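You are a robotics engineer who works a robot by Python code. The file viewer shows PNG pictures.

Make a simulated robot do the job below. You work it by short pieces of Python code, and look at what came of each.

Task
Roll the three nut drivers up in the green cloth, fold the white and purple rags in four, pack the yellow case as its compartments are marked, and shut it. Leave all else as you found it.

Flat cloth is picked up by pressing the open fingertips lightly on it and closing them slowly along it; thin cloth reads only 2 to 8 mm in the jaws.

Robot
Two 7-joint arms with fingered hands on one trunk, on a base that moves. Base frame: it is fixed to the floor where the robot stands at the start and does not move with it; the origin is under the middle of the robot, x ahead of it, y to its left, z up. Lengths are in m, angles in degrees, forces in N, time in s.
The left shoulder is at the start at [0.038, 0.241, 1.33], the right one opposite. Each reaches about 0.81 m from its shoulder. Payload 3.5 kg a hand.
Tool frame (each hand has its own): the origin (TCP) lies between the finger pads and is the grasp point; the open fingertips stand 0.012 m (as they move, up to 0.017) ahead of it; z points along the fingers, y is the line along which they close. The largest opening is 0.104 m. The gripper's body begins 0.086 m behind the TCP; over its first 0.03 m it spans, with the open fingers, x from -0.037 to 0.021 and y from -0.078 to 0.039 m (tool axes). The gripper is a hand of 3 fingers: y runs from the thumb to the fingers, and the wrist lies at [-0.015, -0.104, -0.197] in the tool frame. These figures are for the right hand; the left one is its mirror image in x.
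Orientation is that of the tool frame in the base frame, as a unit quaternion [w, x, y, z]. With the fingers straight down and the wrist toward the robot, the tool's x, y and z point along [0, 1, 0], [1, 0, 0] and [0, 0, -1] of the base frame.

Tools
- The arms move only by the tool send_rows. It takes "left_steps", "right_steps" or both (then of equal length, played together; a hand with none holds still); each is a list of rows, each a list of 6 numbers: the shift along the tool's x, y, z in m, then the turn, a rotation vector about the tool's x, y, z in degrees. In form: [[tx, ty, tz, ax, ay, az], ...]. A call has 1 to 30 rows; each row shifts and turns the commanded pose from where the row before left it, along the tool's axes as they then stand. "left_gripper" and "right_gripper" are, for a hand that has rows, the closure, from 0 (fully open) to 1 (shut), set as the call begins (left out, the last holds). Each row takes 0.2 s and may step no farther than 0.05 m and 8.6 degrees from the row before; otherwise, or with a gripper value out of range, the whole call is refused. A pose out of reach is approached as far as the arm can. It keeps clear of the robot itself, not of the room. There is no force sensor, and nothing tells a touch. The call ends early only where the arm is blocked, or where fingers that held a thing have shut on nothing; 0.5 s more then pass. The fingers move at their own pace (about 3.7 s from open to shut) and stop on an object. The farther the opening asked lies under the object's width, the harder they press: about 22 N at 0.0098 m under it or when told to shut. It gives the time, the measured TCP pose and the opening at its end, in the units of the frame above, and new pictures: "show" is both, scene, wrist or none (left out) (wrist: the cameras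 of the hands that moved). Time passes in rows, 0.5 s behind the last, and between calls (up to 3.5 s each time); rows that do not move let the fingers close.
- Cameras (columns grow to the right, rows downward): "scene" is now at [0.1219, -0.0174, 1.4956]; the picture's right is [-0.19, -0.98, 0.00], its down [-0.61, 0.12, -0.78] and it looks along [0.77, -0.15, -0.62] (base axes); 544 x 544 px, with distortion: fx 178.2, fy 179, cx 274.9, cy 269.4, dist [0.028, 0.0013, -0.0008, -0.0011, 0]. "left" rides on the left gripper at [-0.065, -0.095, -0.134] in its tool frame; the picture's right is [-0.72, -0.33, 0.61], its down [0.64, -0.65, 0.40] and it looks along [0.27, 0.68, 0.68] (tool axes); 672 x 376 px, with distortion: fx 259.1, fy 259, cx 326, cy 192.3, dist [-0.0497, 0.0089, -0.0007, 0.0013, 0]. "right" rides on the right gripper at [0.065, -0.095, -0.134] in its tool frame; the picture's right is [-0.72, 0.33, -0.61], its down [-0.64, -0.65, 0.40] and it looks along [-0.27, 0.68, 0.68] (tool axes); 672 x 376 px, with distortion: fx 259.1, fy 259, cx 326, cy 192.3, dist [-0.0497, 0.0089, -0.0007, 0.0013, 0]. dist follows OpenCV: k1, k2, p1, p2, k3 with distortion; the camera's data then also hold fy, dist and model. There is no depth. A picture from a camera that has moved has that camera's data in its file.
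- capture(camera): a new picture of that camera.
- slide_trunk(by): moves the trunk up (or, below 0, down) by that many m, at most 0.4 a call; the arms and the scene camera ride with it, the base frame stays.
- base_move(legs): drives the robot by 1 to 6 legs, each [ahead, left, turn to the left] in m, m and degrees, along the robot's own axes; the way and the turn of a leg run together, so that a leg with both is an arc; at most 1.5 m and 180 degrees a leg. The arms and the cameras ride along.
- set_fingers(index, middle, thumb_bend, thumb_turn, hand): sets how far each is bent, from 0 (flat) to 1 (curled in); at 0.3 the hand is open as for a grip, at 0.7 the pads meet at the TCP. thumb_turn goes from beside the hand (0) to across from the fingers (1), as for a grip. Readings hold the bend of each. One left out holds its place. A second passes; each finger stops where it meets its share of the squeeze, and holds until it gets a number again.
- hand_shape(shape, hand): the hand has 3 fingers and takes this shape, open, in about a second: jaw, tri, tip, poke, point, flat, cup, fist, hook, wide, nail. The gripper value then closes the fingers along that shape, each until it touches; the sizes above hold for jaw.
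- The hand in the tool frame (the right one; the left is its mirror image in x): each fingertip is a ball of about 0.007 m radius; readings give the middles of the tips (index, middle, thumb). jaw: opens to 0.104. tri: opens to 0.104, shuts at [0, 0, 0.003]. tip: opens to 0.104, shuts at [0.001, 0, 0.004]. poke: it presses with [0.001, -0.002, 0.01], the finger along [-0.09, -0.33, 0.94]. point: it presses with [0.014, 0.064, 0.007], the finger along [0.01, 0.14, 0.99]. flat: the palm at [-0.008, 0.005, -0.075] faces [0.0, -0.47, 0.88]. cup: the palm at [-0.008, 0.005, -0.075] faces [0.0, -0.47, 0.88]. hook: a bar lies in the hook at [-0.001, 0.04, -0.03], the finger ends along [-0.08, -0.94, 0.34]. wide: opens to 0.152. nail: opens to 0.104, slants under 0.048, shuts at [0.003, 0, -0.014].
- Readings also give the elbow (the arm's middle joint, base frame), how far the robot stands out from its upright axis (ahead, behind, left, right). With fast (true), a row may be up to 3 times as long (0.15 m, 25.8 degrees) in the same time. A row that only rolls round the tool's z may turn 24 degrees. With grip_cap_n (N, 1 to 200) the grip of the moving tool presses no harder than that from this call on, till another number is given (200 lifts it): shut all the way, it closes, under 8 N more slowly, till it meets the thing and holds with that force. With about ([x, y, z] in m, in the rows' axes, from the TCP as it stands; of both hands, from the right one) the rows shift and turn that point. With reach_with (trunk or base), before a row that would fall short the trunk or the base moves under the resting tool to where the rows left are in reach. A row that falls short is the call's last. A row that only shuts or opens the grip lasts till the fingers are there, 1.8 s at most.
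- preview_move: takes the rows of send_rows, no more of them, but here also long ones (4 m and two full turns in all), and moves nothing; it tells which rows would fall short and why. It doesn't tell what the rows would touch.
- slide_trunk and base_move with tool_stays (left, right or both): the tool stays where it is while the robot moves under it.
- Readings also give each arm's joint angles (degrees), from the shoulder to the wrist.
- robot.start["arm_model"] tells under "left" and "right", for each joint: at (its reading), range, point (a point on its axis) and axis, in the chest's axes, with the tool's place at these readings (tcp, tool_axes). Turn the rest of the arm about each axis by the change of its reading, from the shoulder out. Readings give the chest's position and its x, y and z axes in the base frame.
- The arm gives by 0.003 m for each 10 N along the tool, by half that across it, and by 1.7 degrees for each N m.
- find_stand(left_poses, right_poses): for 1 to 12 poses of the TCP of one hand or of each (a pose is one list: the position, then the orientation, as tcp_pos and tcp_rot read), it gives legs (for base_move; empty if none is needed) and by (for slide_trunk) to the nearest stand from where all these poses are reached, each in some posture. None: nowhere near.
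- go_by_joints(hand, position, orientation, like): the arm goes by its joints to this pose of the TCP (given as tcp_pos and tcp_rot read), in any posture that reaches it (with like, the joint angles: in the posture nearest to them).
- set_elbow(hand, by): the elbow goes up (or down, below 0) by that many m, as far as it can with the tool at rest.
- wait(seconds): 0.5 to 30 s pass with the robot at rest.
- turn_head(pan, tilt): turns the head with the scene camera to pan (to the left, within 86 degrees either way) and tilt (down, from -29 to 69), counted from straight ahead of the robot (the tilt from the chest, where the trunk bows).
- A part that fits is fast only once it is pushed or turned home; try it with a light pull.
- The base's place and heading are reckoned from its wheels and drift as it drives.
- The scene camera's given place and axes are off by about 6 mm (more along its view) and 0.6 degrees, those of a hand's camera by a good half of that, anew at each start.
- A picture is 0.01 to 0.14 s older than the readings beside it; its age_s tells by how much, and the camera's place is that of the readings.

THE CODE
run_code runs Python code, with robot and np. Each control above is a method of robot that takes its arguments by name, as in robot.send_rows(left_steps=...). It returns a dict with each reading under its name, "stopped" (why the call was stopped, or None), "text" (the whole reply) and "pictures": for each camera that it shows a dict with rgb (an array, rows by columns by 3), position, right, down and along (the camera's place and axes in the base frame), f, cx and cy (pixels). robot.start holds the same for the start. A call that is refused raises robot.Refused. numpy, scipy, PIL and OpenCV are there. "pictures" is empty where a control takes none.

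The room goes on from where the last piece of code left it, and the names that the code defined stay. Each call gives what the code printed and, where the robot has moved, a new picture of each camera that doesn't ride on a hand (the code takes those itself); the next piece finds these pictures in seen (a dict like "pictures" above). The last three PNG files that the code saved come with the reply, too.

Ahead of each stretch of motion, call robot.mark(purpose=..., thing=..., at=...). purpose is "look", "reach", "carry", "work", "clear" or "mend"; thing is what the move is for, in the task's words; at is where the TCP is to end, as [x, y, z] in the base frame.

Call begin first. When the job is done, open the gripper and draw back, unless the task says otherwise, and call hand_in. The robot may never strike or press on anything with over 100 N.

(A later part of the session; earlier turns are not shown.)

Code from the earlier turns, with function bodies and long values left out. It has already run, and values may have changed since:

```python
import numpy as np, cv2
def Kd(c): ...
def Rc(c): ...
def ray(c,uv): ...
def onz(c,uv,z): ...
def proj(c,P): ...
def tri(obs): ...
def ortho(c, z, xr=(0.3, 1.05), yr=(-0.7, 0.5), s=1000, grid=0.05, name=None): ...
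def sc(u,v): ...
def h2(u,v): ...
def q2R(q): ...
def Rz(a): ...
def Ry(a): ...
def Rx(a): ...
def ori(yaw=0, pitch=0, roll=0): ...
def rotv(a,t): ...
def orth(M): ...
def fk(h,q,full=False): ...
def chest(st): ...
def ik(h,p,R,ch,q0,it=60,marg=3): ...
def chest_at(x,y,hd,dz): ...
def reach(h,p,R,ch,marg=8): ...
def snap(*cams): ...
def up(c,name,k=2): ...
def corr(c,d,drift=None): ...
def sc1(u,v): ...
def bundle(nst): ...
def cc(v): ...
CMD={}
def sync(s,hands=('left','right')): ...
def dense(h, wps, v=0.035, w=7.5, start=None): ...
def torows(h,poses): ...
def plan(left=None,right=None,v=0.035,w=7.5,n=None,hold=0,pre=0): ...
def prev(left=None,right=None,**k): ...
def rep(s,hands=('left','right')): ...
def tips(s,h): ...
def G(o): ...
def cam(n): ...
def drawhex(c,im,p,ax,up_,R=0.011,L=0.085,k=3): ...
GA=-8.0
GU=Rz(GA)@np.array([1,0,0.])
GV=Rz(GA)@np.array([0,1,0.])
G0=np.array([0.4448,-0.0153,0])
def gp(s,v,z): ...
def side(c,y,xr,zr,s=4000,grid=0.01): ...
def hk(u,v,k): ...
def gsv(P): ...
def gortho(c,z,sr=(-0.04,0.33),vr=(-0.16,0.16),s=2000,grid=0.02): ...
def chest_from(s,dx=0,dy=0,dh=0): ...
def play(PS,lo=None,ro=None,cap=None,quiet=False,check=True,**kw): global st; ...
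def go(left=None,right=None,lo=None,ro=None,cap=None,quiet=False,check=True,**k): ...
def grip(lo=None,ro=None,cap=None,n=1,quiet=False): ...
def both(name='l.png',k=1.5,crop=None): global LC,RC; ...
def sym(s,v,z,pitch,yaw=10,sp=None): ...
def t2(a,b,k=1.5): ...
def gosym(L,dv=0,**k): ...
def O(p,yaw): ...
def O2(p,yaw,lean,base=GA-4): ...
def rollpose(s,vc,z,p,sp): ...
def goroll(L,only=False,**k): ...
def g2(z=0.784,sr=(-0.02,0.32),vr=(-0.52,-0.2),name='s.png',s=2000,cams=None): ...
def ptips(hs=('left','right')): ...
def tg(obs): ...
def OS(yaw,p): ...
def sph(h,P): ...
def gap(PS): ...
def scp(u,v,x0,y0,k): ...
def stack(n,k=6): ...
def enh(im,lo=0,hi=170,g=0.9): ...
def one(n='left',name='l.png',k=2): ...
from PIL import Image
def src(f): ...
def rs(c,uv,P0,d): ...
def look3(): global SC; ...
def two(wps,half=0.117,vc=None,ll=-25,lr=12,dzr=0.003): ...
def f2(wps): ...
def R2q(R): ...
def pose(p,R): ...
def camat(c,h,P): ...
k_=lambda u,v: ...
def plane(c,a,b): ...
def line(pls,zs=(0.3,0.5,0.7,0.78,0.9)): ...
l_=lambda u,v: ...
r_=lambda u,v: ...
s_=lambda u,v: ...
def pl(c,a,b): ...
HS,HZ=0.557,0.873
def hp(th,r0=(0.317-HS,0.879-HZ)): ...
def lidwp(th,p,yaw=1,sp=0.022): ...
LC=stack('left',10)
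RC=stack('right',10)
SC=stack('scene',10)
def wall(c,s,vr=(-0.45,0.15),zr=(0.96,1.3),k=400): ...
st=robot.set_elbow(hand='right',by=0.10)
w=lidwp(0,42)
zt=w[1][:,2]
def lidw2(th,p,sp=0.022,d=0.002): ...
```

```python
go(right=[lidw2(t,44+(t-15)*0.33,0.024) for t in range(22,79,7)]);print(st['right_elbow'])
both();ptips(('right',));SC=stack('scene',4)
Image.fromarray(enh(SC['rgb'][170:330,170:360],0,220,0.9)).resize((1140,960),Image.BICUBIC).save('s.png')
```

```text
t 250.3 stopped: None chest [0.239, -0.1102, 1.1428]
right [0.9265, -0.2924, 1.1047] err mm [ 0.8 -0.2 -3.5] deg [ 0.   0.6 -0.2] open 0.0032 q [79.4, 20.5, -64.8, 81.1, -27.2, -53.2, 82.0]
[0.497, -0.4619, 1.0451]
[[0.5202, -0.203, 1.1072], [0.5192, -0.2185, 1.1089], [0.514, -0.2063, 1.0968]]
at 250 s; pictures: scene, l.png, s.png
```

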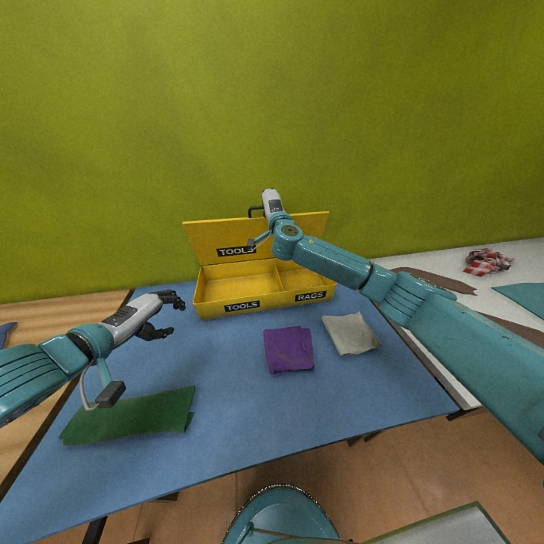

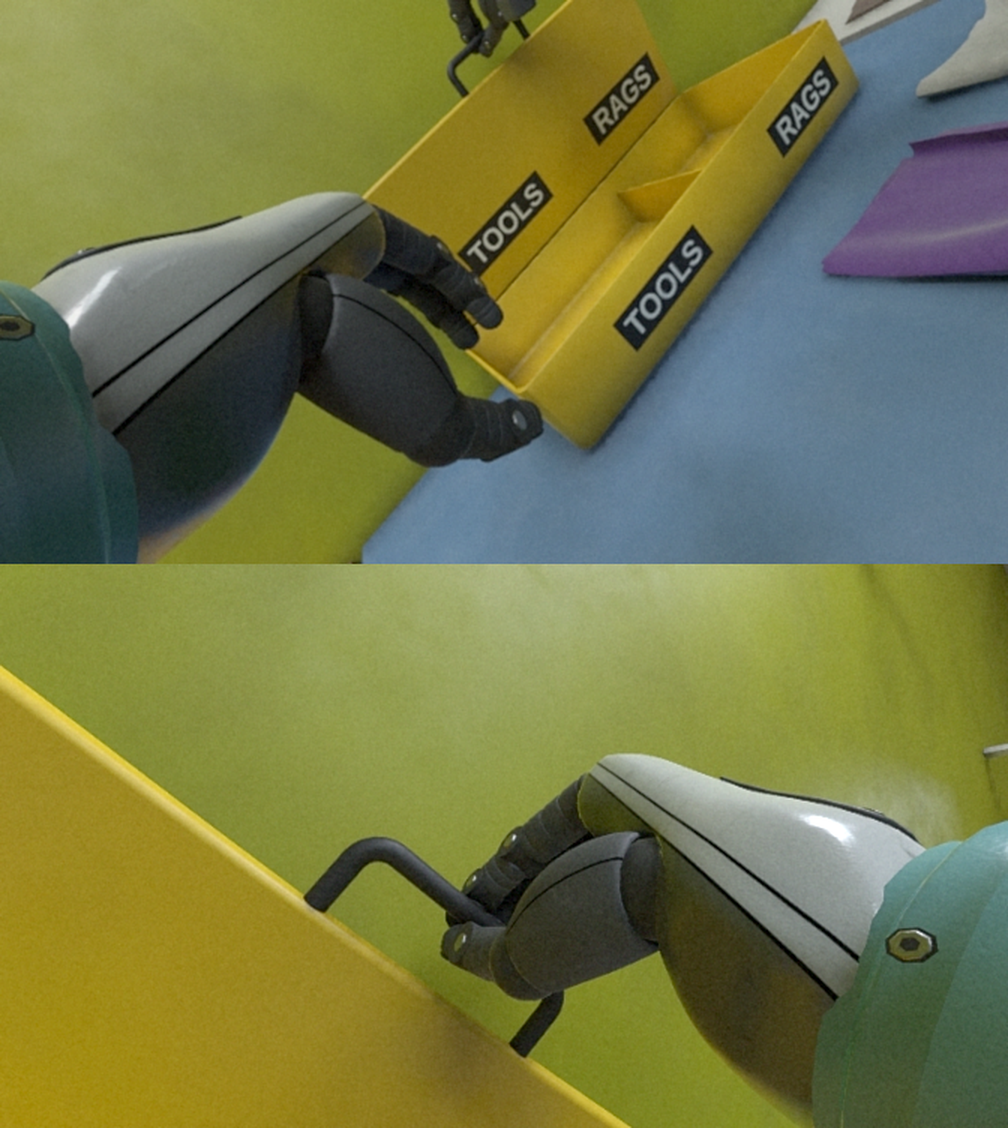

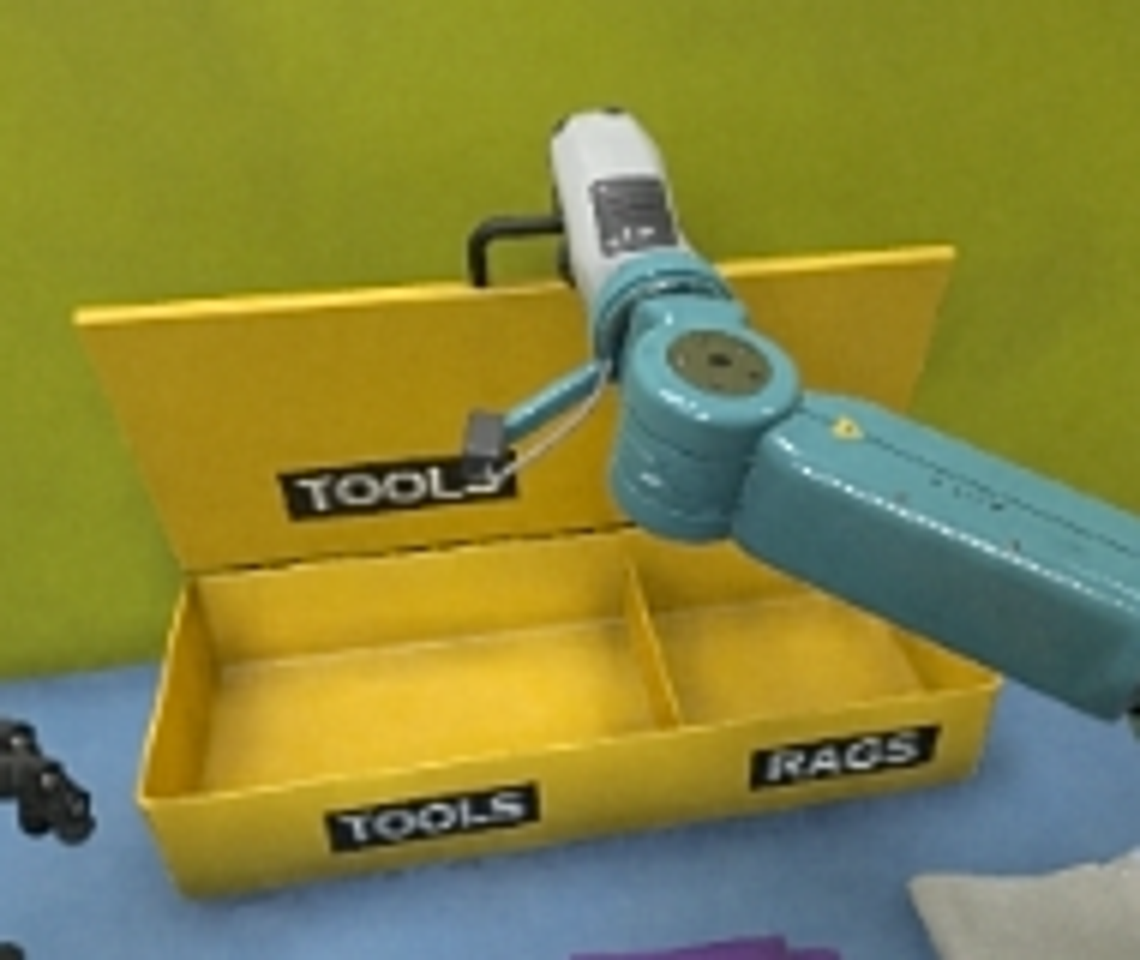

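```python
s_=lambda u,v:(SC,scp(u,v,170,170,6));l_=lambda u,v:(LC,hk(u,v,1.5));r_=lambda u,v:(RC,hk(u,v-564,1.5))
print('post L');tg([l_(464,94),r_(315,903),s_(481,287)])
print('bend');tg([l_(451,70),r_(372,849),s_(483,230)])
print('lid TOOLS tr');tg([l_(535,171),s_(512,453)])
print('div back top');tg([l_(618,193),s_(628,557)])
print('div back bot');tg([l_(640,221),s_(625,620)])
print('div front',gsv(onz(SC,s_(678,725)[1],0.86)),gsv(onz(LC,l_(700,171)[1],0.86)))
for nm,uv in(('BLrim',(187,577)),('FLrim',(140,802)),('FRrim',(1000,680))):print(nm,gsv(onz(SC,s_(*uv)[1],0.87)).round(3))
for nm,uv in(('BRrim',(682,92)),('FRrim',(826,20)),('FLrim',(524,393))):print(nm,gsv(onz(LC,l_(*uv)[1],0.87)).round(3))
print('floorBL',gsv(onz(SC,s_(218,665)[1],0.787)))
```

```text
post L
[ 0.5101 -0.1477  1.0763] [0.0021, 0.0002, 0.0022]
bend
[ 0.5094 -0.1523  1.1055] [0.0008, 0.0018, 0.0012]
lid TOOLS tr
[ 0.5332 -0.1593  0.9549] [0.0004, 0.0004]
div back top
[ 0.5519 -0.2393  0.8466] [0.0019, 0.0019]
div back bot
[ 0.5447 -0.2347  0.795 ] [0.0006, 0.0006]
div front [ 0.3658 -0.2364] [ 0.3755 -0.2129]
BLrim [0.552 0.065]
FLrim [0.35  0.059]
FRrim [ 0.359 -0.433]
BRrim [ 0.564 -0.444]
FRrim [ 0.353 -0.425]
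FLrim [0.345 0.059]
floorBL [0.5564 0.0646]
at 250 s; pictures: none, as the robot has not moved
```

```python
HZ=0.870
def hp(th,r0=(-0.24,0.006)):
    a=np.radians(th);ds,dz=r0
    return HS+ds*np.cos(a)+dz*np.sin(a),HZ-ds*np.sin(a)+dz*np.cos(a)
go(right=[lidw2(84,70,0.014),lidw2(89.5,75,0.009)]);ptips(('right',))
both()
```

```text
t 251.8 stopped: None chest [0.2388, -0.1103, 1.1428]
right [0.9742, -0.2985, 1.108] err mm [ 0.8 -0.3 -1.5] deg [ 0.2  0.1 -0.1] open 0.003 q [79.6, 12.1, -64.2, 58.4, -54.8, -42.6, 105.9]
[[0.567, -0.201, 1.1105], [0.5665, -0.2158, 1.1111], [0.5634, -0.2065, 1.0997]]
at 252 s; pictures: scene, l.png
```

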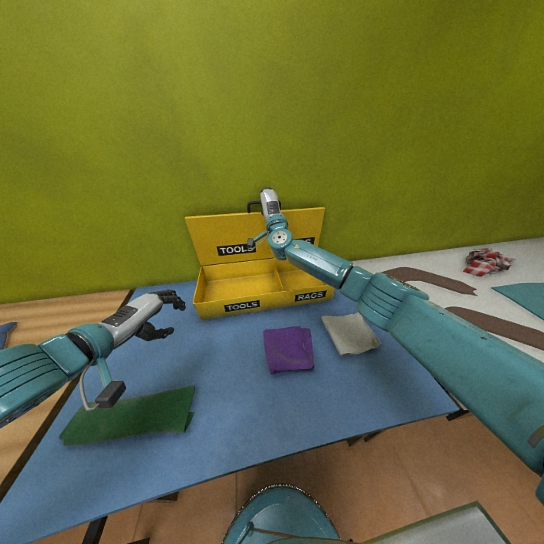

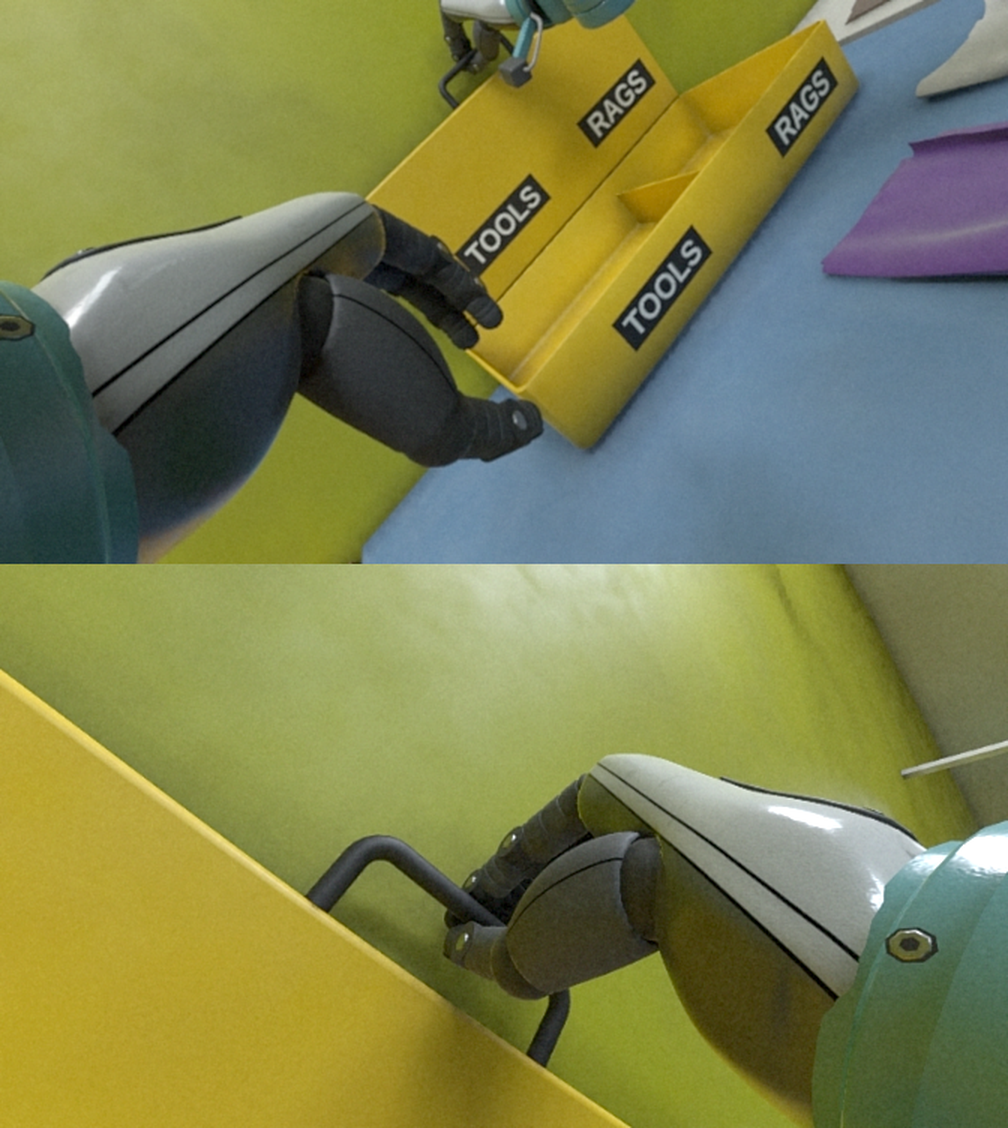

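```python
robot.mark(purpose="clear",thing="yellow case",at=list(map(float,CMD['right'][0])))
grip(ro=0.02)
```

```text
t 253.2 stopped: None chest [0.2381, -0.1103, 1.1429]
right [0.9739, -0.2996, 1.1091] err mm [ 0.5 -1.4 -0.4] deg [ 0.3  0.  -0.1] open 0.0207 q [79.6, 12.1, -64.1, 58.2, -54.9, -42.5, 106.2]
at 253 s; pictures: scene
```

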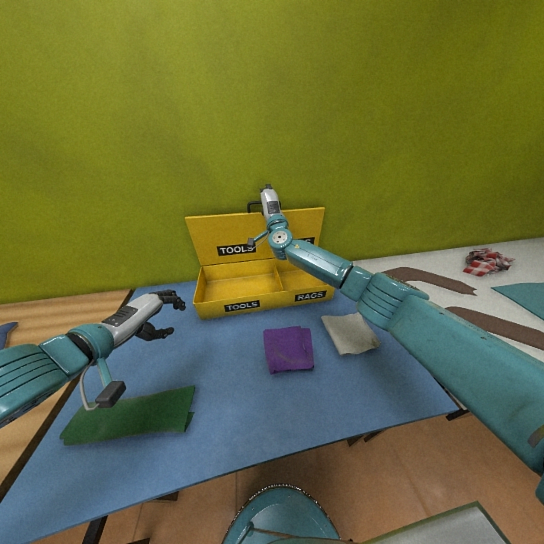

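```python
both();ptips(('right',))
```

```text
[[0.5716, -0.2016, 1.1238], [0.5718, -0.2186, 1.1249], [0.5607, -0.208, 1.0912]]
at 253 s; pictures: l.png
```

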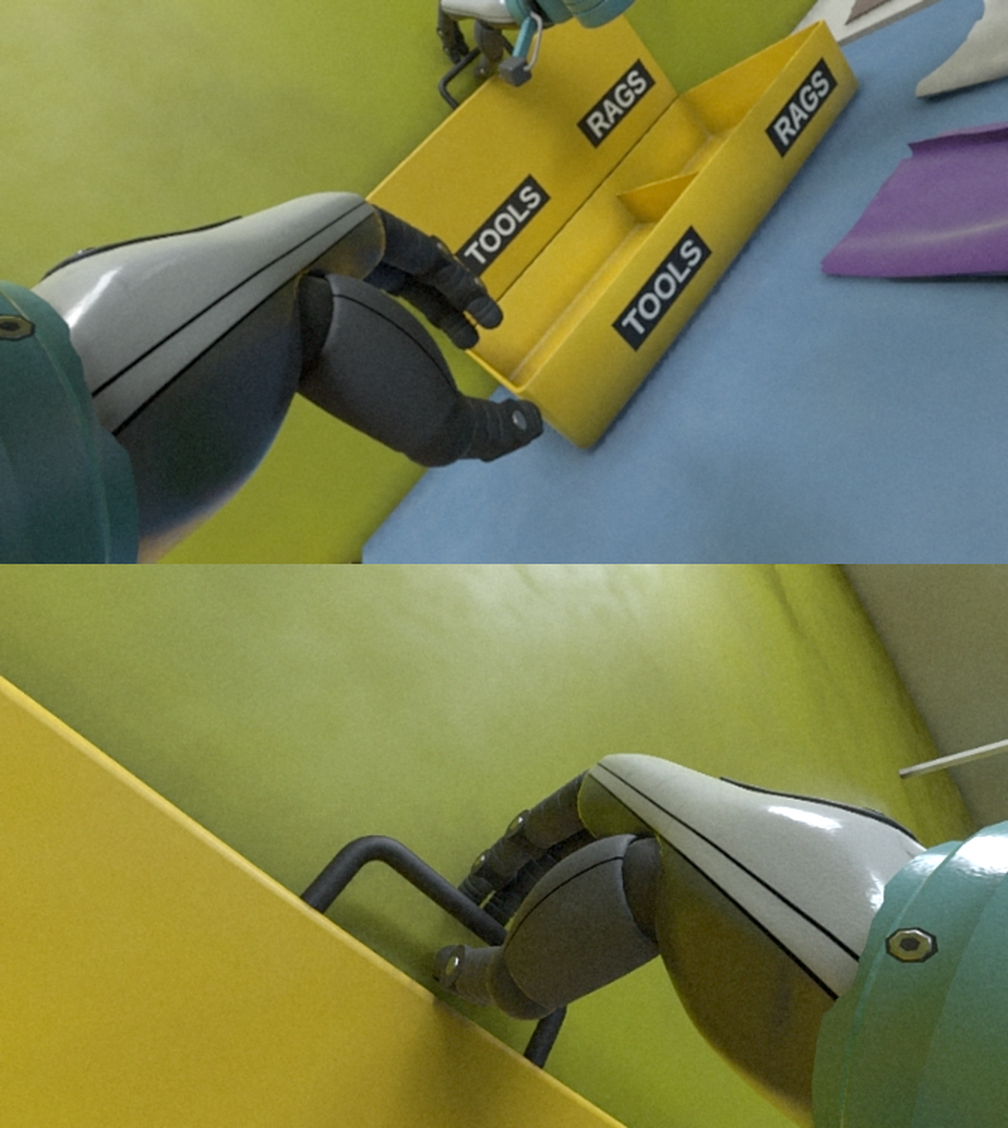

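```python
p0,R0=CMD['right']
d=lambda ds,dz:p0+GU*ds+np.array([0,0,dz])
robot.mark(purpose="work",thing="yellow case",at=list(map(float,d(-0.011,-0.013))))
go(right=[(d(-0.024,0.0),R0,0.012),(d(-0.034,-0.004),R0,0.01),(d(-0.033,-0.013),R0,0.008),(d(-0.011,-0.013),R0,0.006)]);ptips(('right',))
both()
```

```text
t 255.4 stopped: None chest [0.2382, -0.1103, 1.1426]
right [0.9624, -0.2978, 1.0961] err mm [-0.1 -1.2 -0.4] deg [ 0.3  0.  -0.1] open 0.0208 q [77.5, 13.9, -64.9, 62.5, -54.7, -44.8, 105.3]
[[0.56, -0.2015, 1.1108], [0.5597, -0.2183, 1.1115], [0.5505, -0.2078, 1.0769]]
at 255 s; pictures: scene, l.png
```

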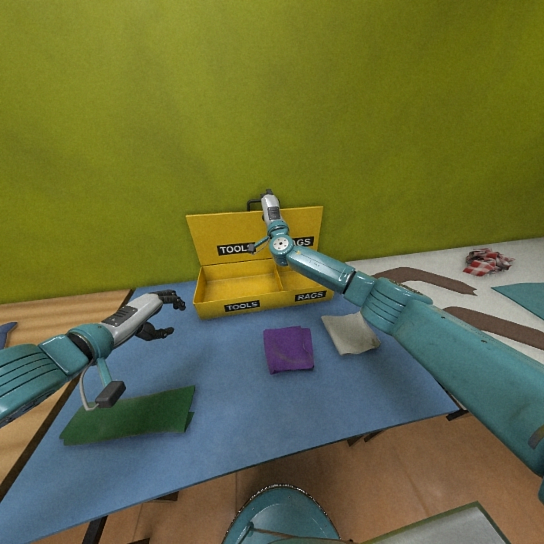

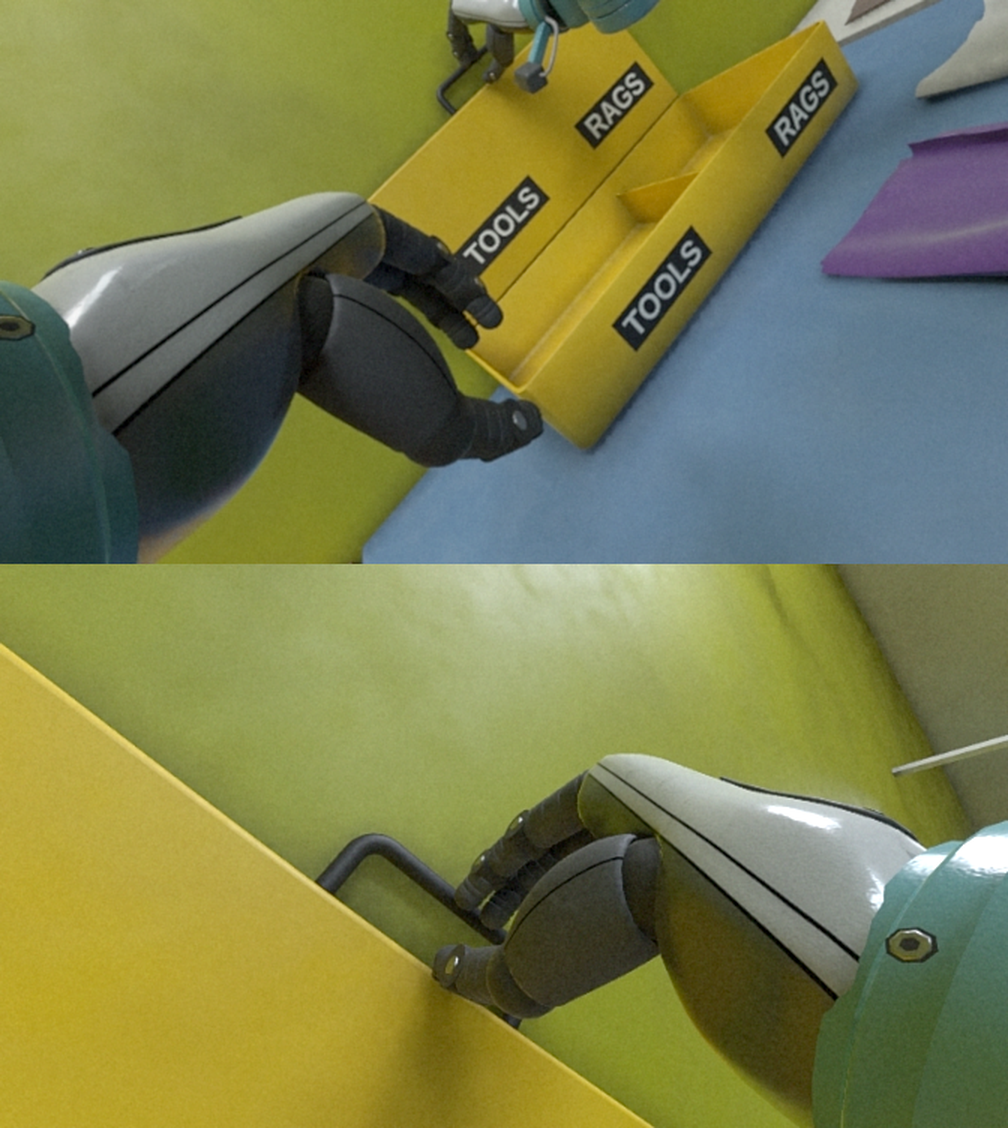

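```python
SC=stack('scene',8)
g2(0.792,(0.08,0.34),(-0.54,-0.10),s=2500,cams=(SC,))
```

```text
at 255 s; pictures: s.png
```

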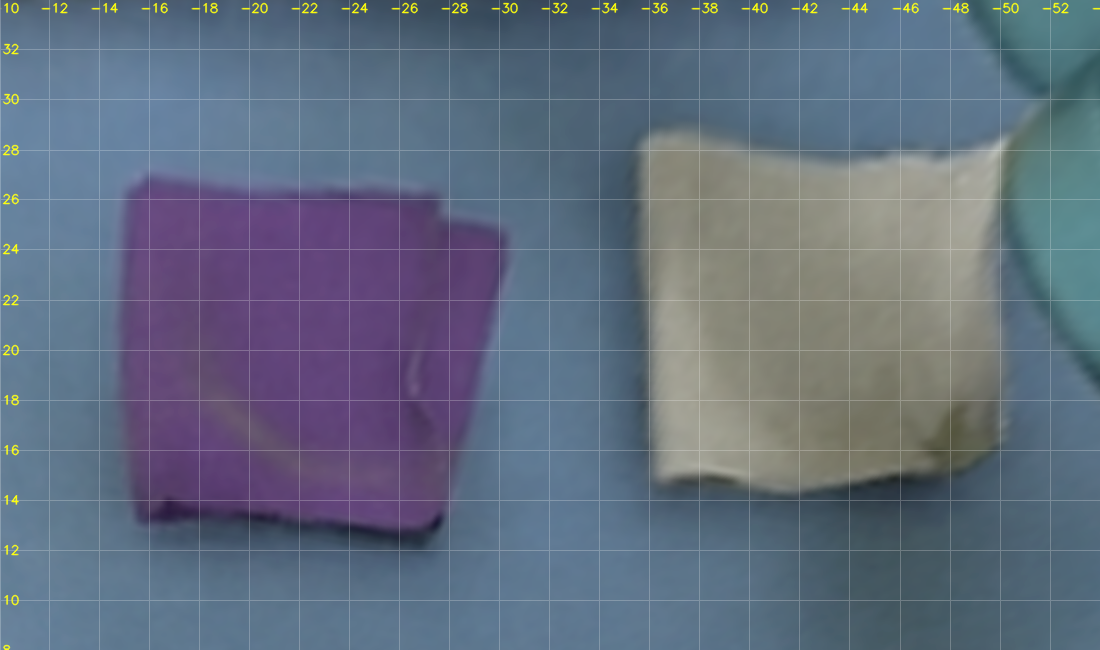

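```python
R=[(gp(0.47,-0.235,1.08),OS(1,65),0.035),(gp(0.30,-0.35,0.97),OS(2,28),0.042),(gp(0.18,-0.415,0.87),OS(2,6),0.035),(gp(0.162,-0.422,0.835),OS(2,2),0.02)]
prev(right=R)
robot.mark(purpose="reach",thing="white rag",at=list(map(float,gp(0.162,-0.422,0.79))))
go(right=R,ro=0.045);print(gsv(np.array(st['right_elbow'])),st['right_elbow'][2])
RC=one('right');ptips(('right',));SC=stack('scene',3)
g2(0.79,(0.08,0.32),(-0.54,-0.32),s=3000,cams=(RC,))
```

```text
15 rows: every row is in reach
right fingertips at the last pose, as now bent (base frame): [[0.563, -0.451, 0.83], [0.562, -0.468, 0.83], [0.529, -0.454, 0.83]]
t 258.9 stopped: None chest [0.2379, -0.1103, 1.1432]
right [0.5464, -0.455, 0.8336] err mm [-0.1  0.7 -1.4] deg [0.5 0.1 0. ] open 0.0439 q [49.8, 83.8, -66.0, 139.4, 28.6, -59.0, 71.9]
[-0.1092 -0.6583] 1.102
[[0.1915, -0.4151, 0.8305], [0.1917, -0.4319, 0.8302], [0.1314, -0.423, 0.8304]]
at 259 s; pictures: scene, l.png, s.png
```

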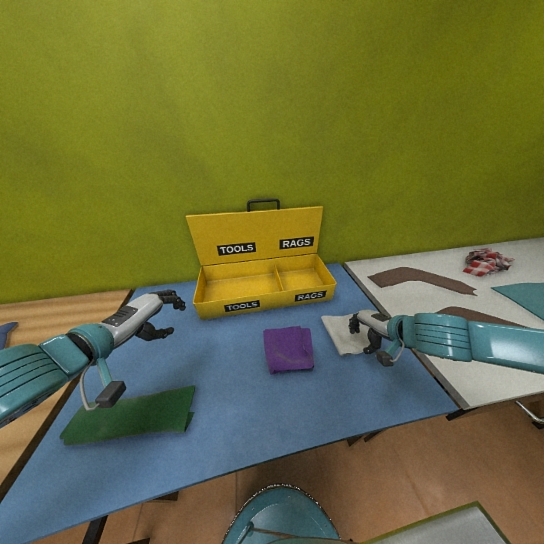

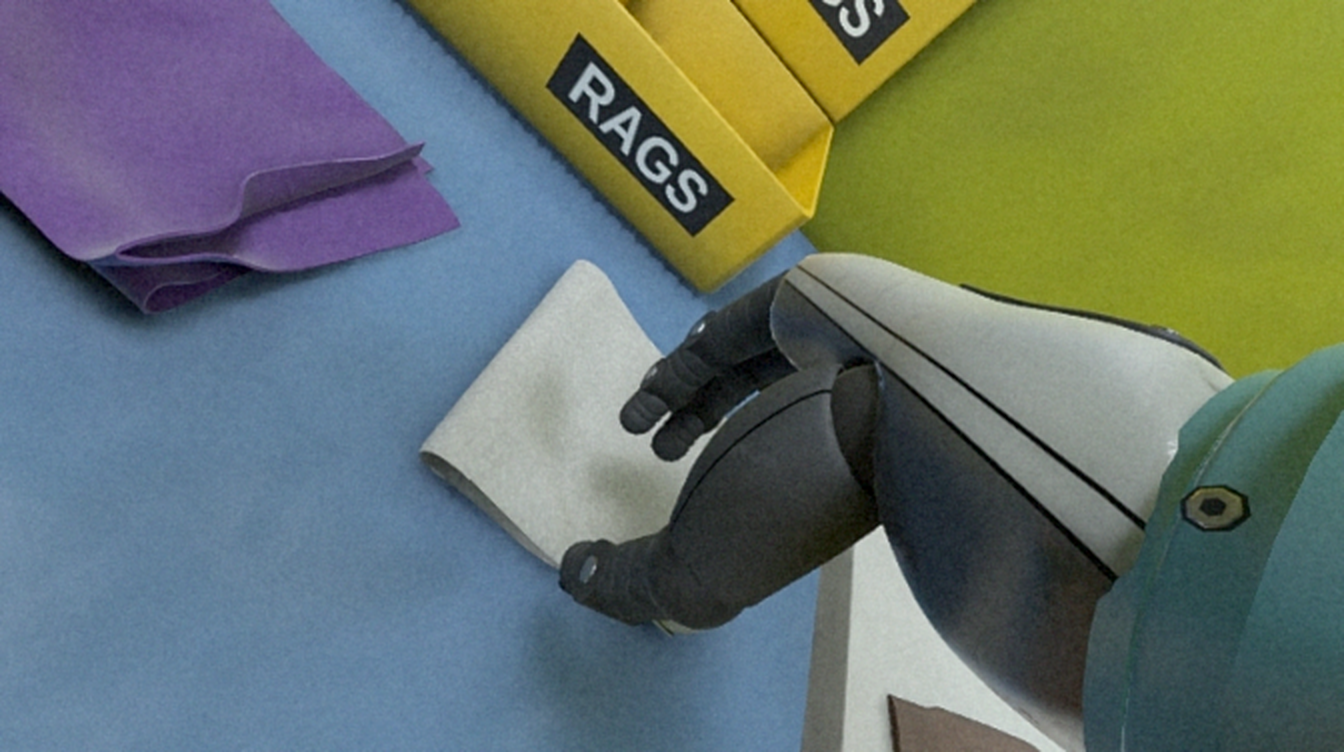

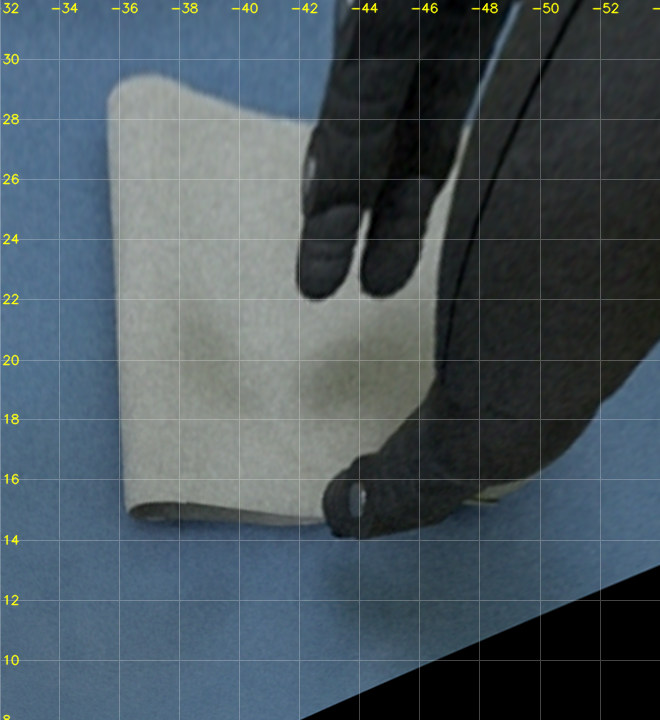

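```python
VW=-0.42
go(right=[(gp(0.160,VW,0.808),OS(0,4),0.014),(gp(0.160,VW,0.7905),OS(0,4),0.007)],ro=0.032);ptips(('right',))
robot.mark(purpose="work",thing="white rag",at=list(map(float,gp(0.17,VW,0.7905))))
go(right=[(gp(0.167,VW,0.7905),None)],ro=0.016,cap=15,n=3);ptips(('right',))
RC=cam('right');LC=cam('left');SC=stack('scene',3)
Image.fromarray(enh(RC['rgb'][130:330,170:450],0,200,0.8)).resize((1120,800),Image.BICUBIC).save('r.png')
```

```text
t 260.4 stopped: None chest [0.2377, -0.11, 1.1433]
right [0.5455, -0.4521, 0.7933] err mm [0.7 1.4 2.8] deg [0.2 0.2 0.2] open 0.0326 q [43.8, 79.8, -69.1, 136.2, 15.2, -58.5, 79.3]
[[0.184, -0.4125, 0.7907], [0.1842, -0.4297, 0.7907], [0.1392, -0.4184, 0.7892]]
t 261.6 stopped: None chest [0.238, -0.1101, 1.1431]
right [0.5527, -0.4539, 0.7915] err mm [1.  0.6 1. ] deg [ 0.1 -0.2 -0.2] open 0.0185 q [44.0, 78.9, -68.8, 135.0, 15.3, -58.4, 79.1]
[[0.1783, -0.4133, 0.7912], [0.1793, -0.4299, 0.7894], [0.1622, -0.418, 0.7909]]
at 262 s; pictures: scene, r.png
```

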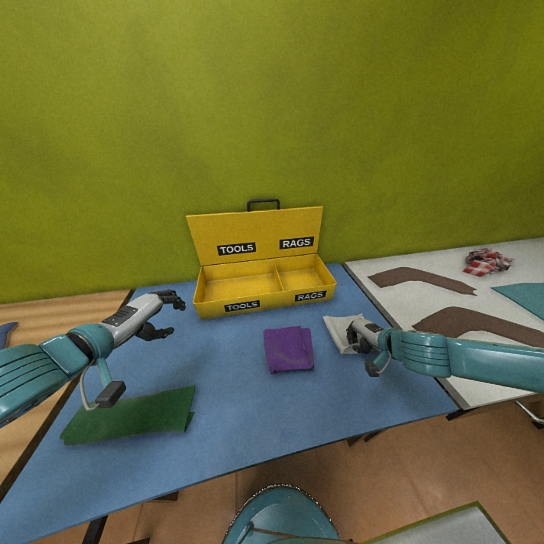

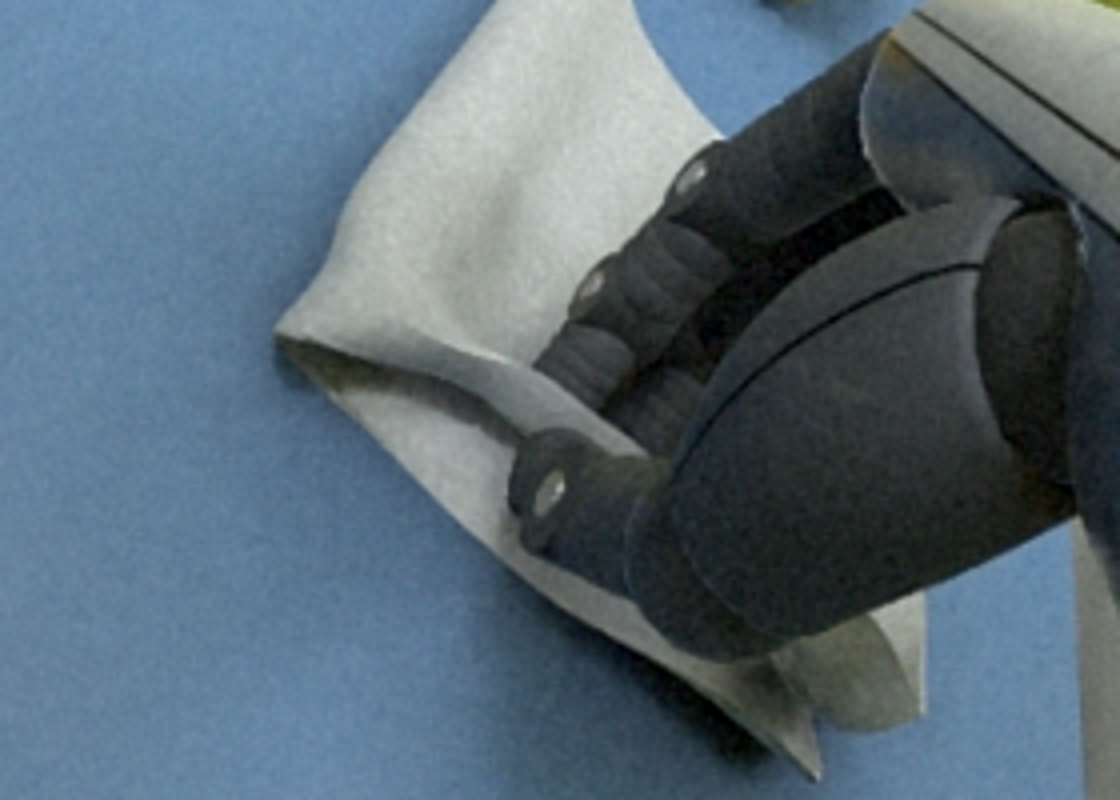

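```python
robot.mark(purpose="mend",thing="white rag",at=list(map(float,gp(0.215,-0.372,0.83))))
go(right=[(gp(0.164,VW,0.796),None,0.003),(gp(0.156,VW,0.803),None,0.005)],ro=0.032,quiet=True)
go(right=[(gp(0.158,VW+0.004,0.83),OS(8,3),0.015),(gp(0.215,-0.372,0.835),OS(90,-6),0.03)]);print(gsv(np.array(st['right_elbow'])),st['right_elbow'][2])
RC=one('right');ptips(('right',));SC=stack('scene',3)
g2(0.79,(0.10,0.32),(-0.54,-0.30),s=3000,cams=(RC,SC))
```

```text
t 267.1 stopped: None chest [0.238, -0.1103, 1.1432]
right [0.6057, -0.4136, 0.8333] err mm [-0.2  0.  -1.7] deg [ 0.3  0.1 -0. ] open 0.0321 q [68.3, 60.2, -66.1, 99.8, 99.8, -69.7, -56.8]
[-0.0045 -0.6062] 1.057
[[0.2091, -0.3496, 0.8266], [0.2259, -0.3493, 0.8269], [0.2149, -0.3963, 0.8326]]
at 267 s; pictures: scene, l.png, s.png
```

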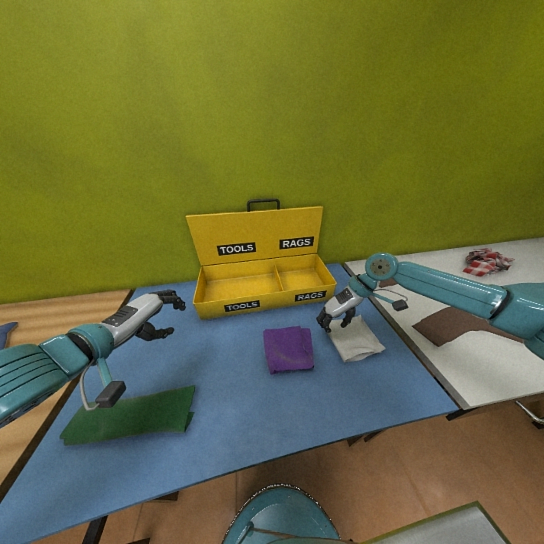

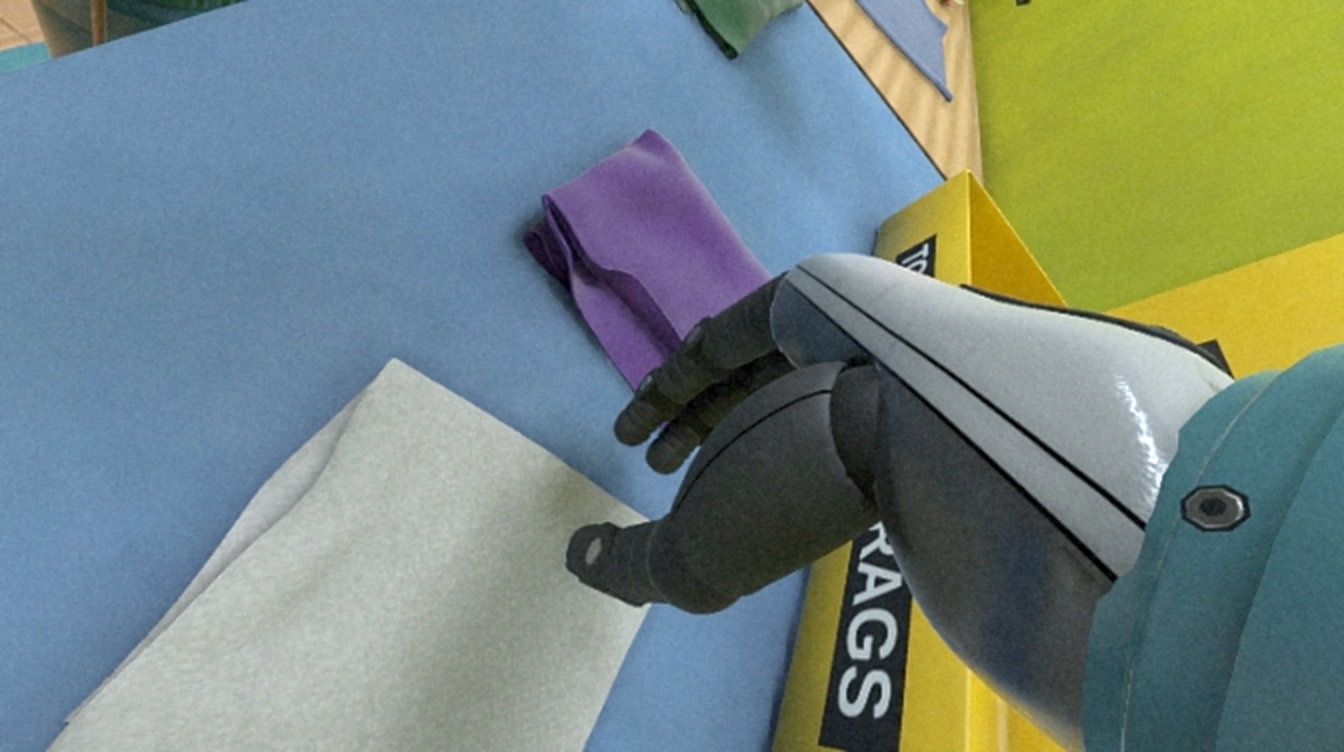

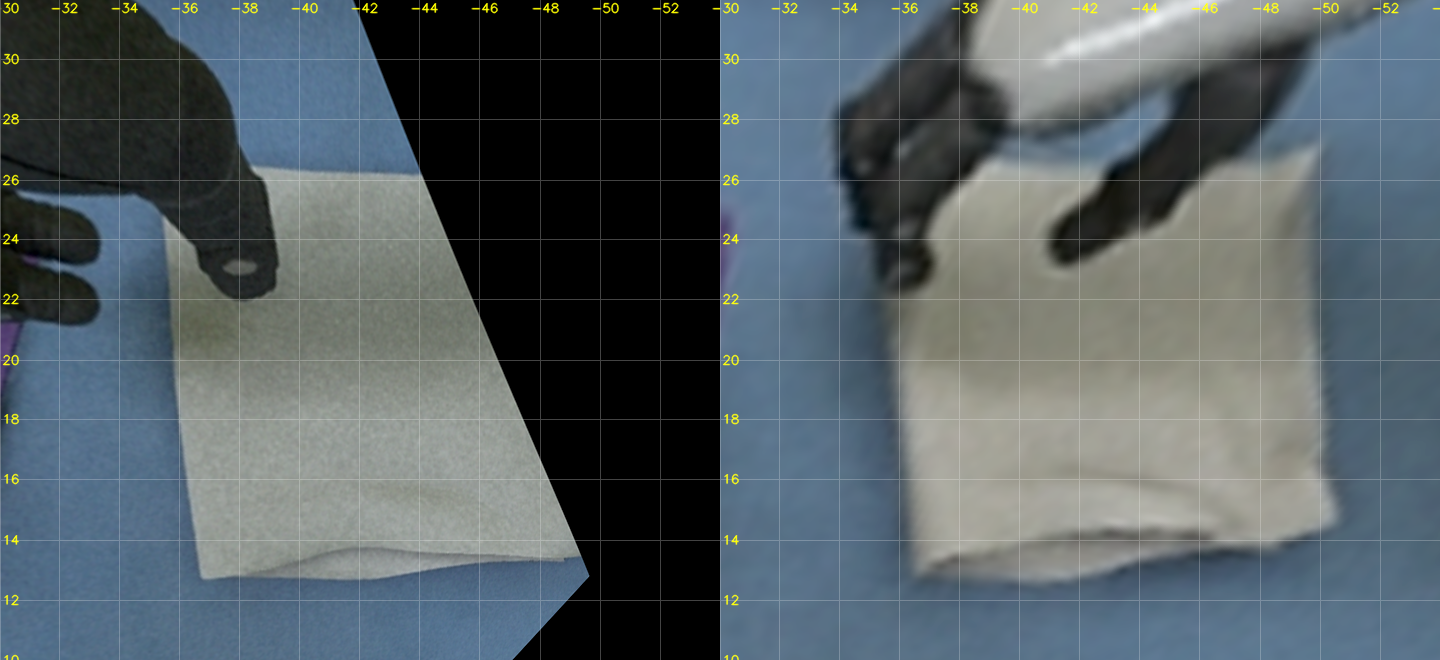

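```python
RW_=OS(95,-7);yd=Rz(GA+95)@np.array([1,0,0.])
PW=gp(0.194,-0.3735,0.7915)
robot.mark(purpose="reach",thing="white rag",at=list(map(float,PW)))
go(right=[(PW+[0,0,0.018],RW_,0.016),(PW,RW_,0.007)],ro=0.036);ptips(('right',))
robot.mark(purpose="work",thing="white rag",at=list(map(float,PW-yd*0.012)))
go(right=[(PW-yd*0.008+[0,0,-0.001],None)],ro=0.018,cap=15,n=3);ptips(('right',))
RC=cam('right');LC=cam('left');SC=stack('scene',3)
Image.fromarray(enh(RC['rgb'][110:330,150:450],0,200,0.8)).resize((1200,880),Image.BICUBIC).save('r.png')
Image.fromarray(enh(SC['rgb'][290:380,300:400],0,200,0.8)).resize((900,810),Image.BICUBIC).save('s.png')
```

```text
t 268.6 stopped: None chest [0.2373, -0.1099, 1.1434]
right [0.5842, -0.4103, 0.794] err mm [-0.7  1.9  2.5] deg [ 0.7 -0.1  0. ] open 0.035 q [63.4, 60.4, -67.6, 100.7, 97.9, -66.9, -62.5]
[[0.1853, -0.3492, 0.7882], [0.2018, -0.3474, 0.7878], [0.196, -0.3976, 0.7943]]
t 269.8 stopped: None chest [0.2378, -0.11, 1.1432]
right [0.5842, -0.4191, 0.792] err mm [-0.3  1.1  1.5] deg [ 0.5  0.  -0.1] open 0.0178 q [63.1, 61.1, -67.3, 99.9, 98.5, -67.0, -64.1]
[[0.1879, -0.3691, 0.7879], [0.204, -0.3672, 0.7878], [0.1942, -0.3873, 0.7923]]
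at 270 s; pictures: scene, r.png, s.png
```

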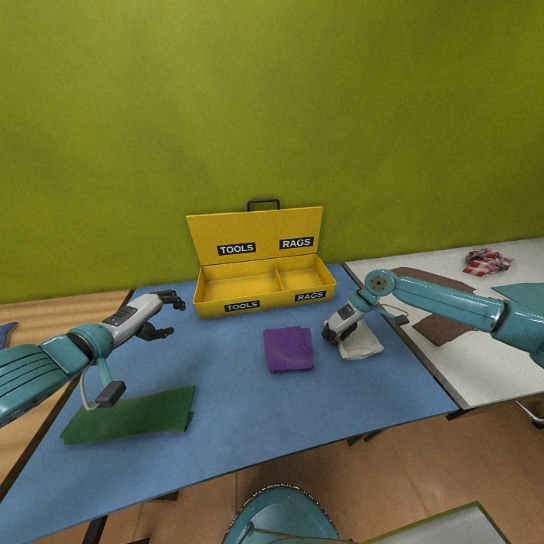

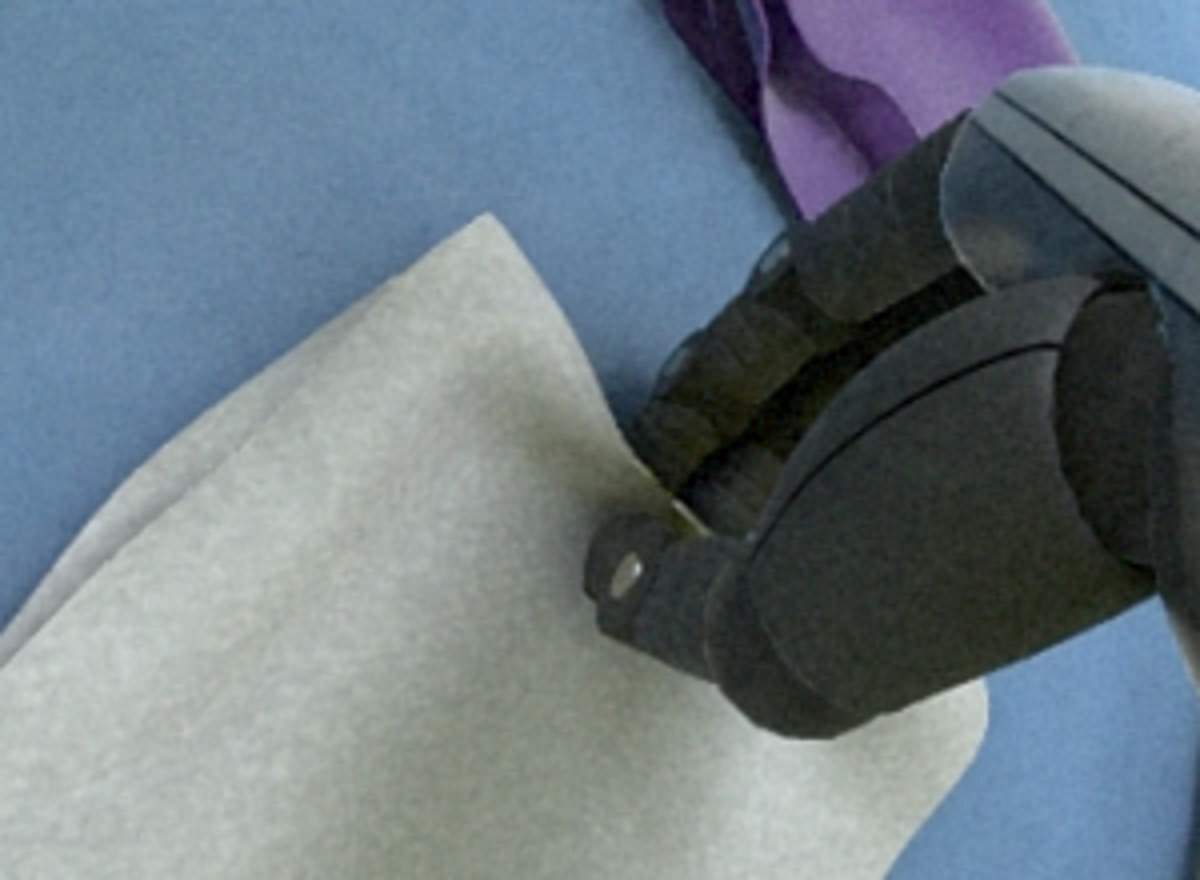

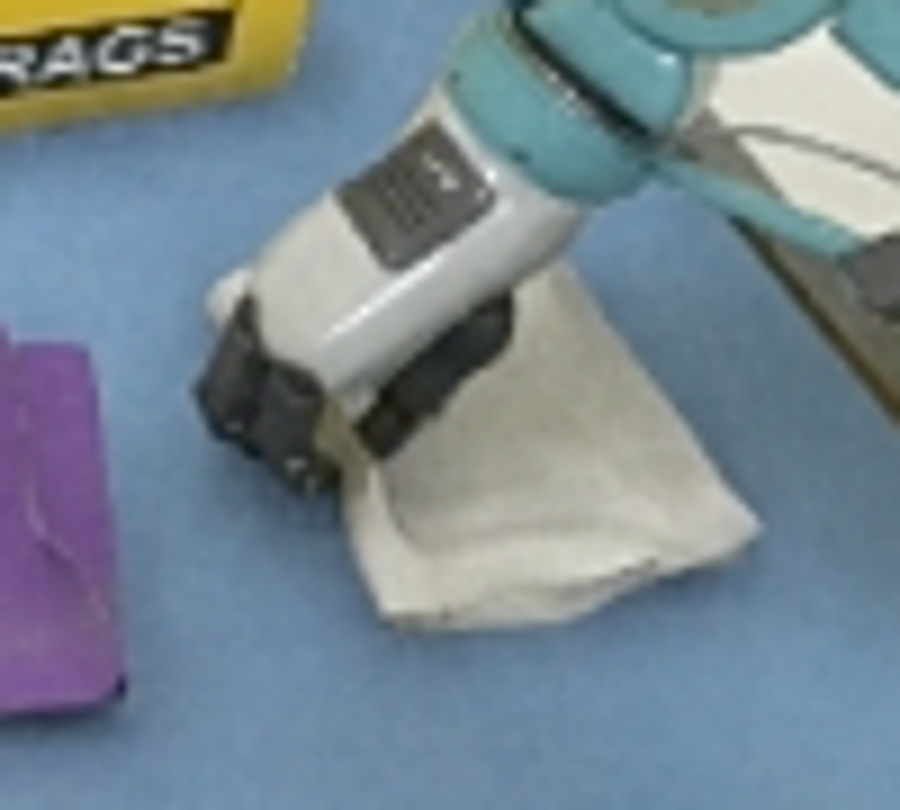

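```python
go(right=[(PW-yd*0.011+[0,0,-0.001],None)],ro=0,cap=15,n=3,quiet=True)
grip(ro=0,cap=15)
robot.mark(purpose="carry",thing="white rag",at=list(map(float,gp(0.43,-0.335,0.812))))
go(right=[(PW-yd*0.013+[0,0,0.015],OS(95,-4),0.008),(PW-yd*0.03+[0,0,0.07],OS(92,0),0.018)]);ptips(('right',))
RC=cam('right');LC=cam('left');SC=stack('scene',3)
Image.fromarray(enh(RC['rgb'][76:376,100:500],0,200,0.8)).resize((1200,900),Image.BICUBIC).save('r.png')
Image.fromarray(enh(SC['rgb'][280:370,300:400],0,200,0.8)).resize((900,810),Image.BICUBIC).save('s.png')
```

```text
t 272.0 stopped: None chest [0.2375, -0.1098, 1.1433]
right [0.584, -0.4219, 0.7919] err mm [-0.4  1.2  1.4] deg [ 0.3 -0.2 -0.1] open 0.0105 q [63.0, 61.3, -67.2, 99.8, 98.5, -67.1, -64.5]
t 274.0 stopped: None chest [0.238, -0.1102, 1.1432]
right [0.5829, -0.4426, 0.8607] err mm [-0.5 -0.5 -0.8] deg [ 0.5 -0.  -0.1] open 0.0103 q [66.7, 68.4, -62.9, 100.6, 111.6, -70.6, -67.3]
[[0.191, -0.3935, 0.8582], [0.2069, -0.3929, 0.8577], [0.1945, -0.409, 0.8597]]
at 274 s; pictures: scene, r.png, s.png
```

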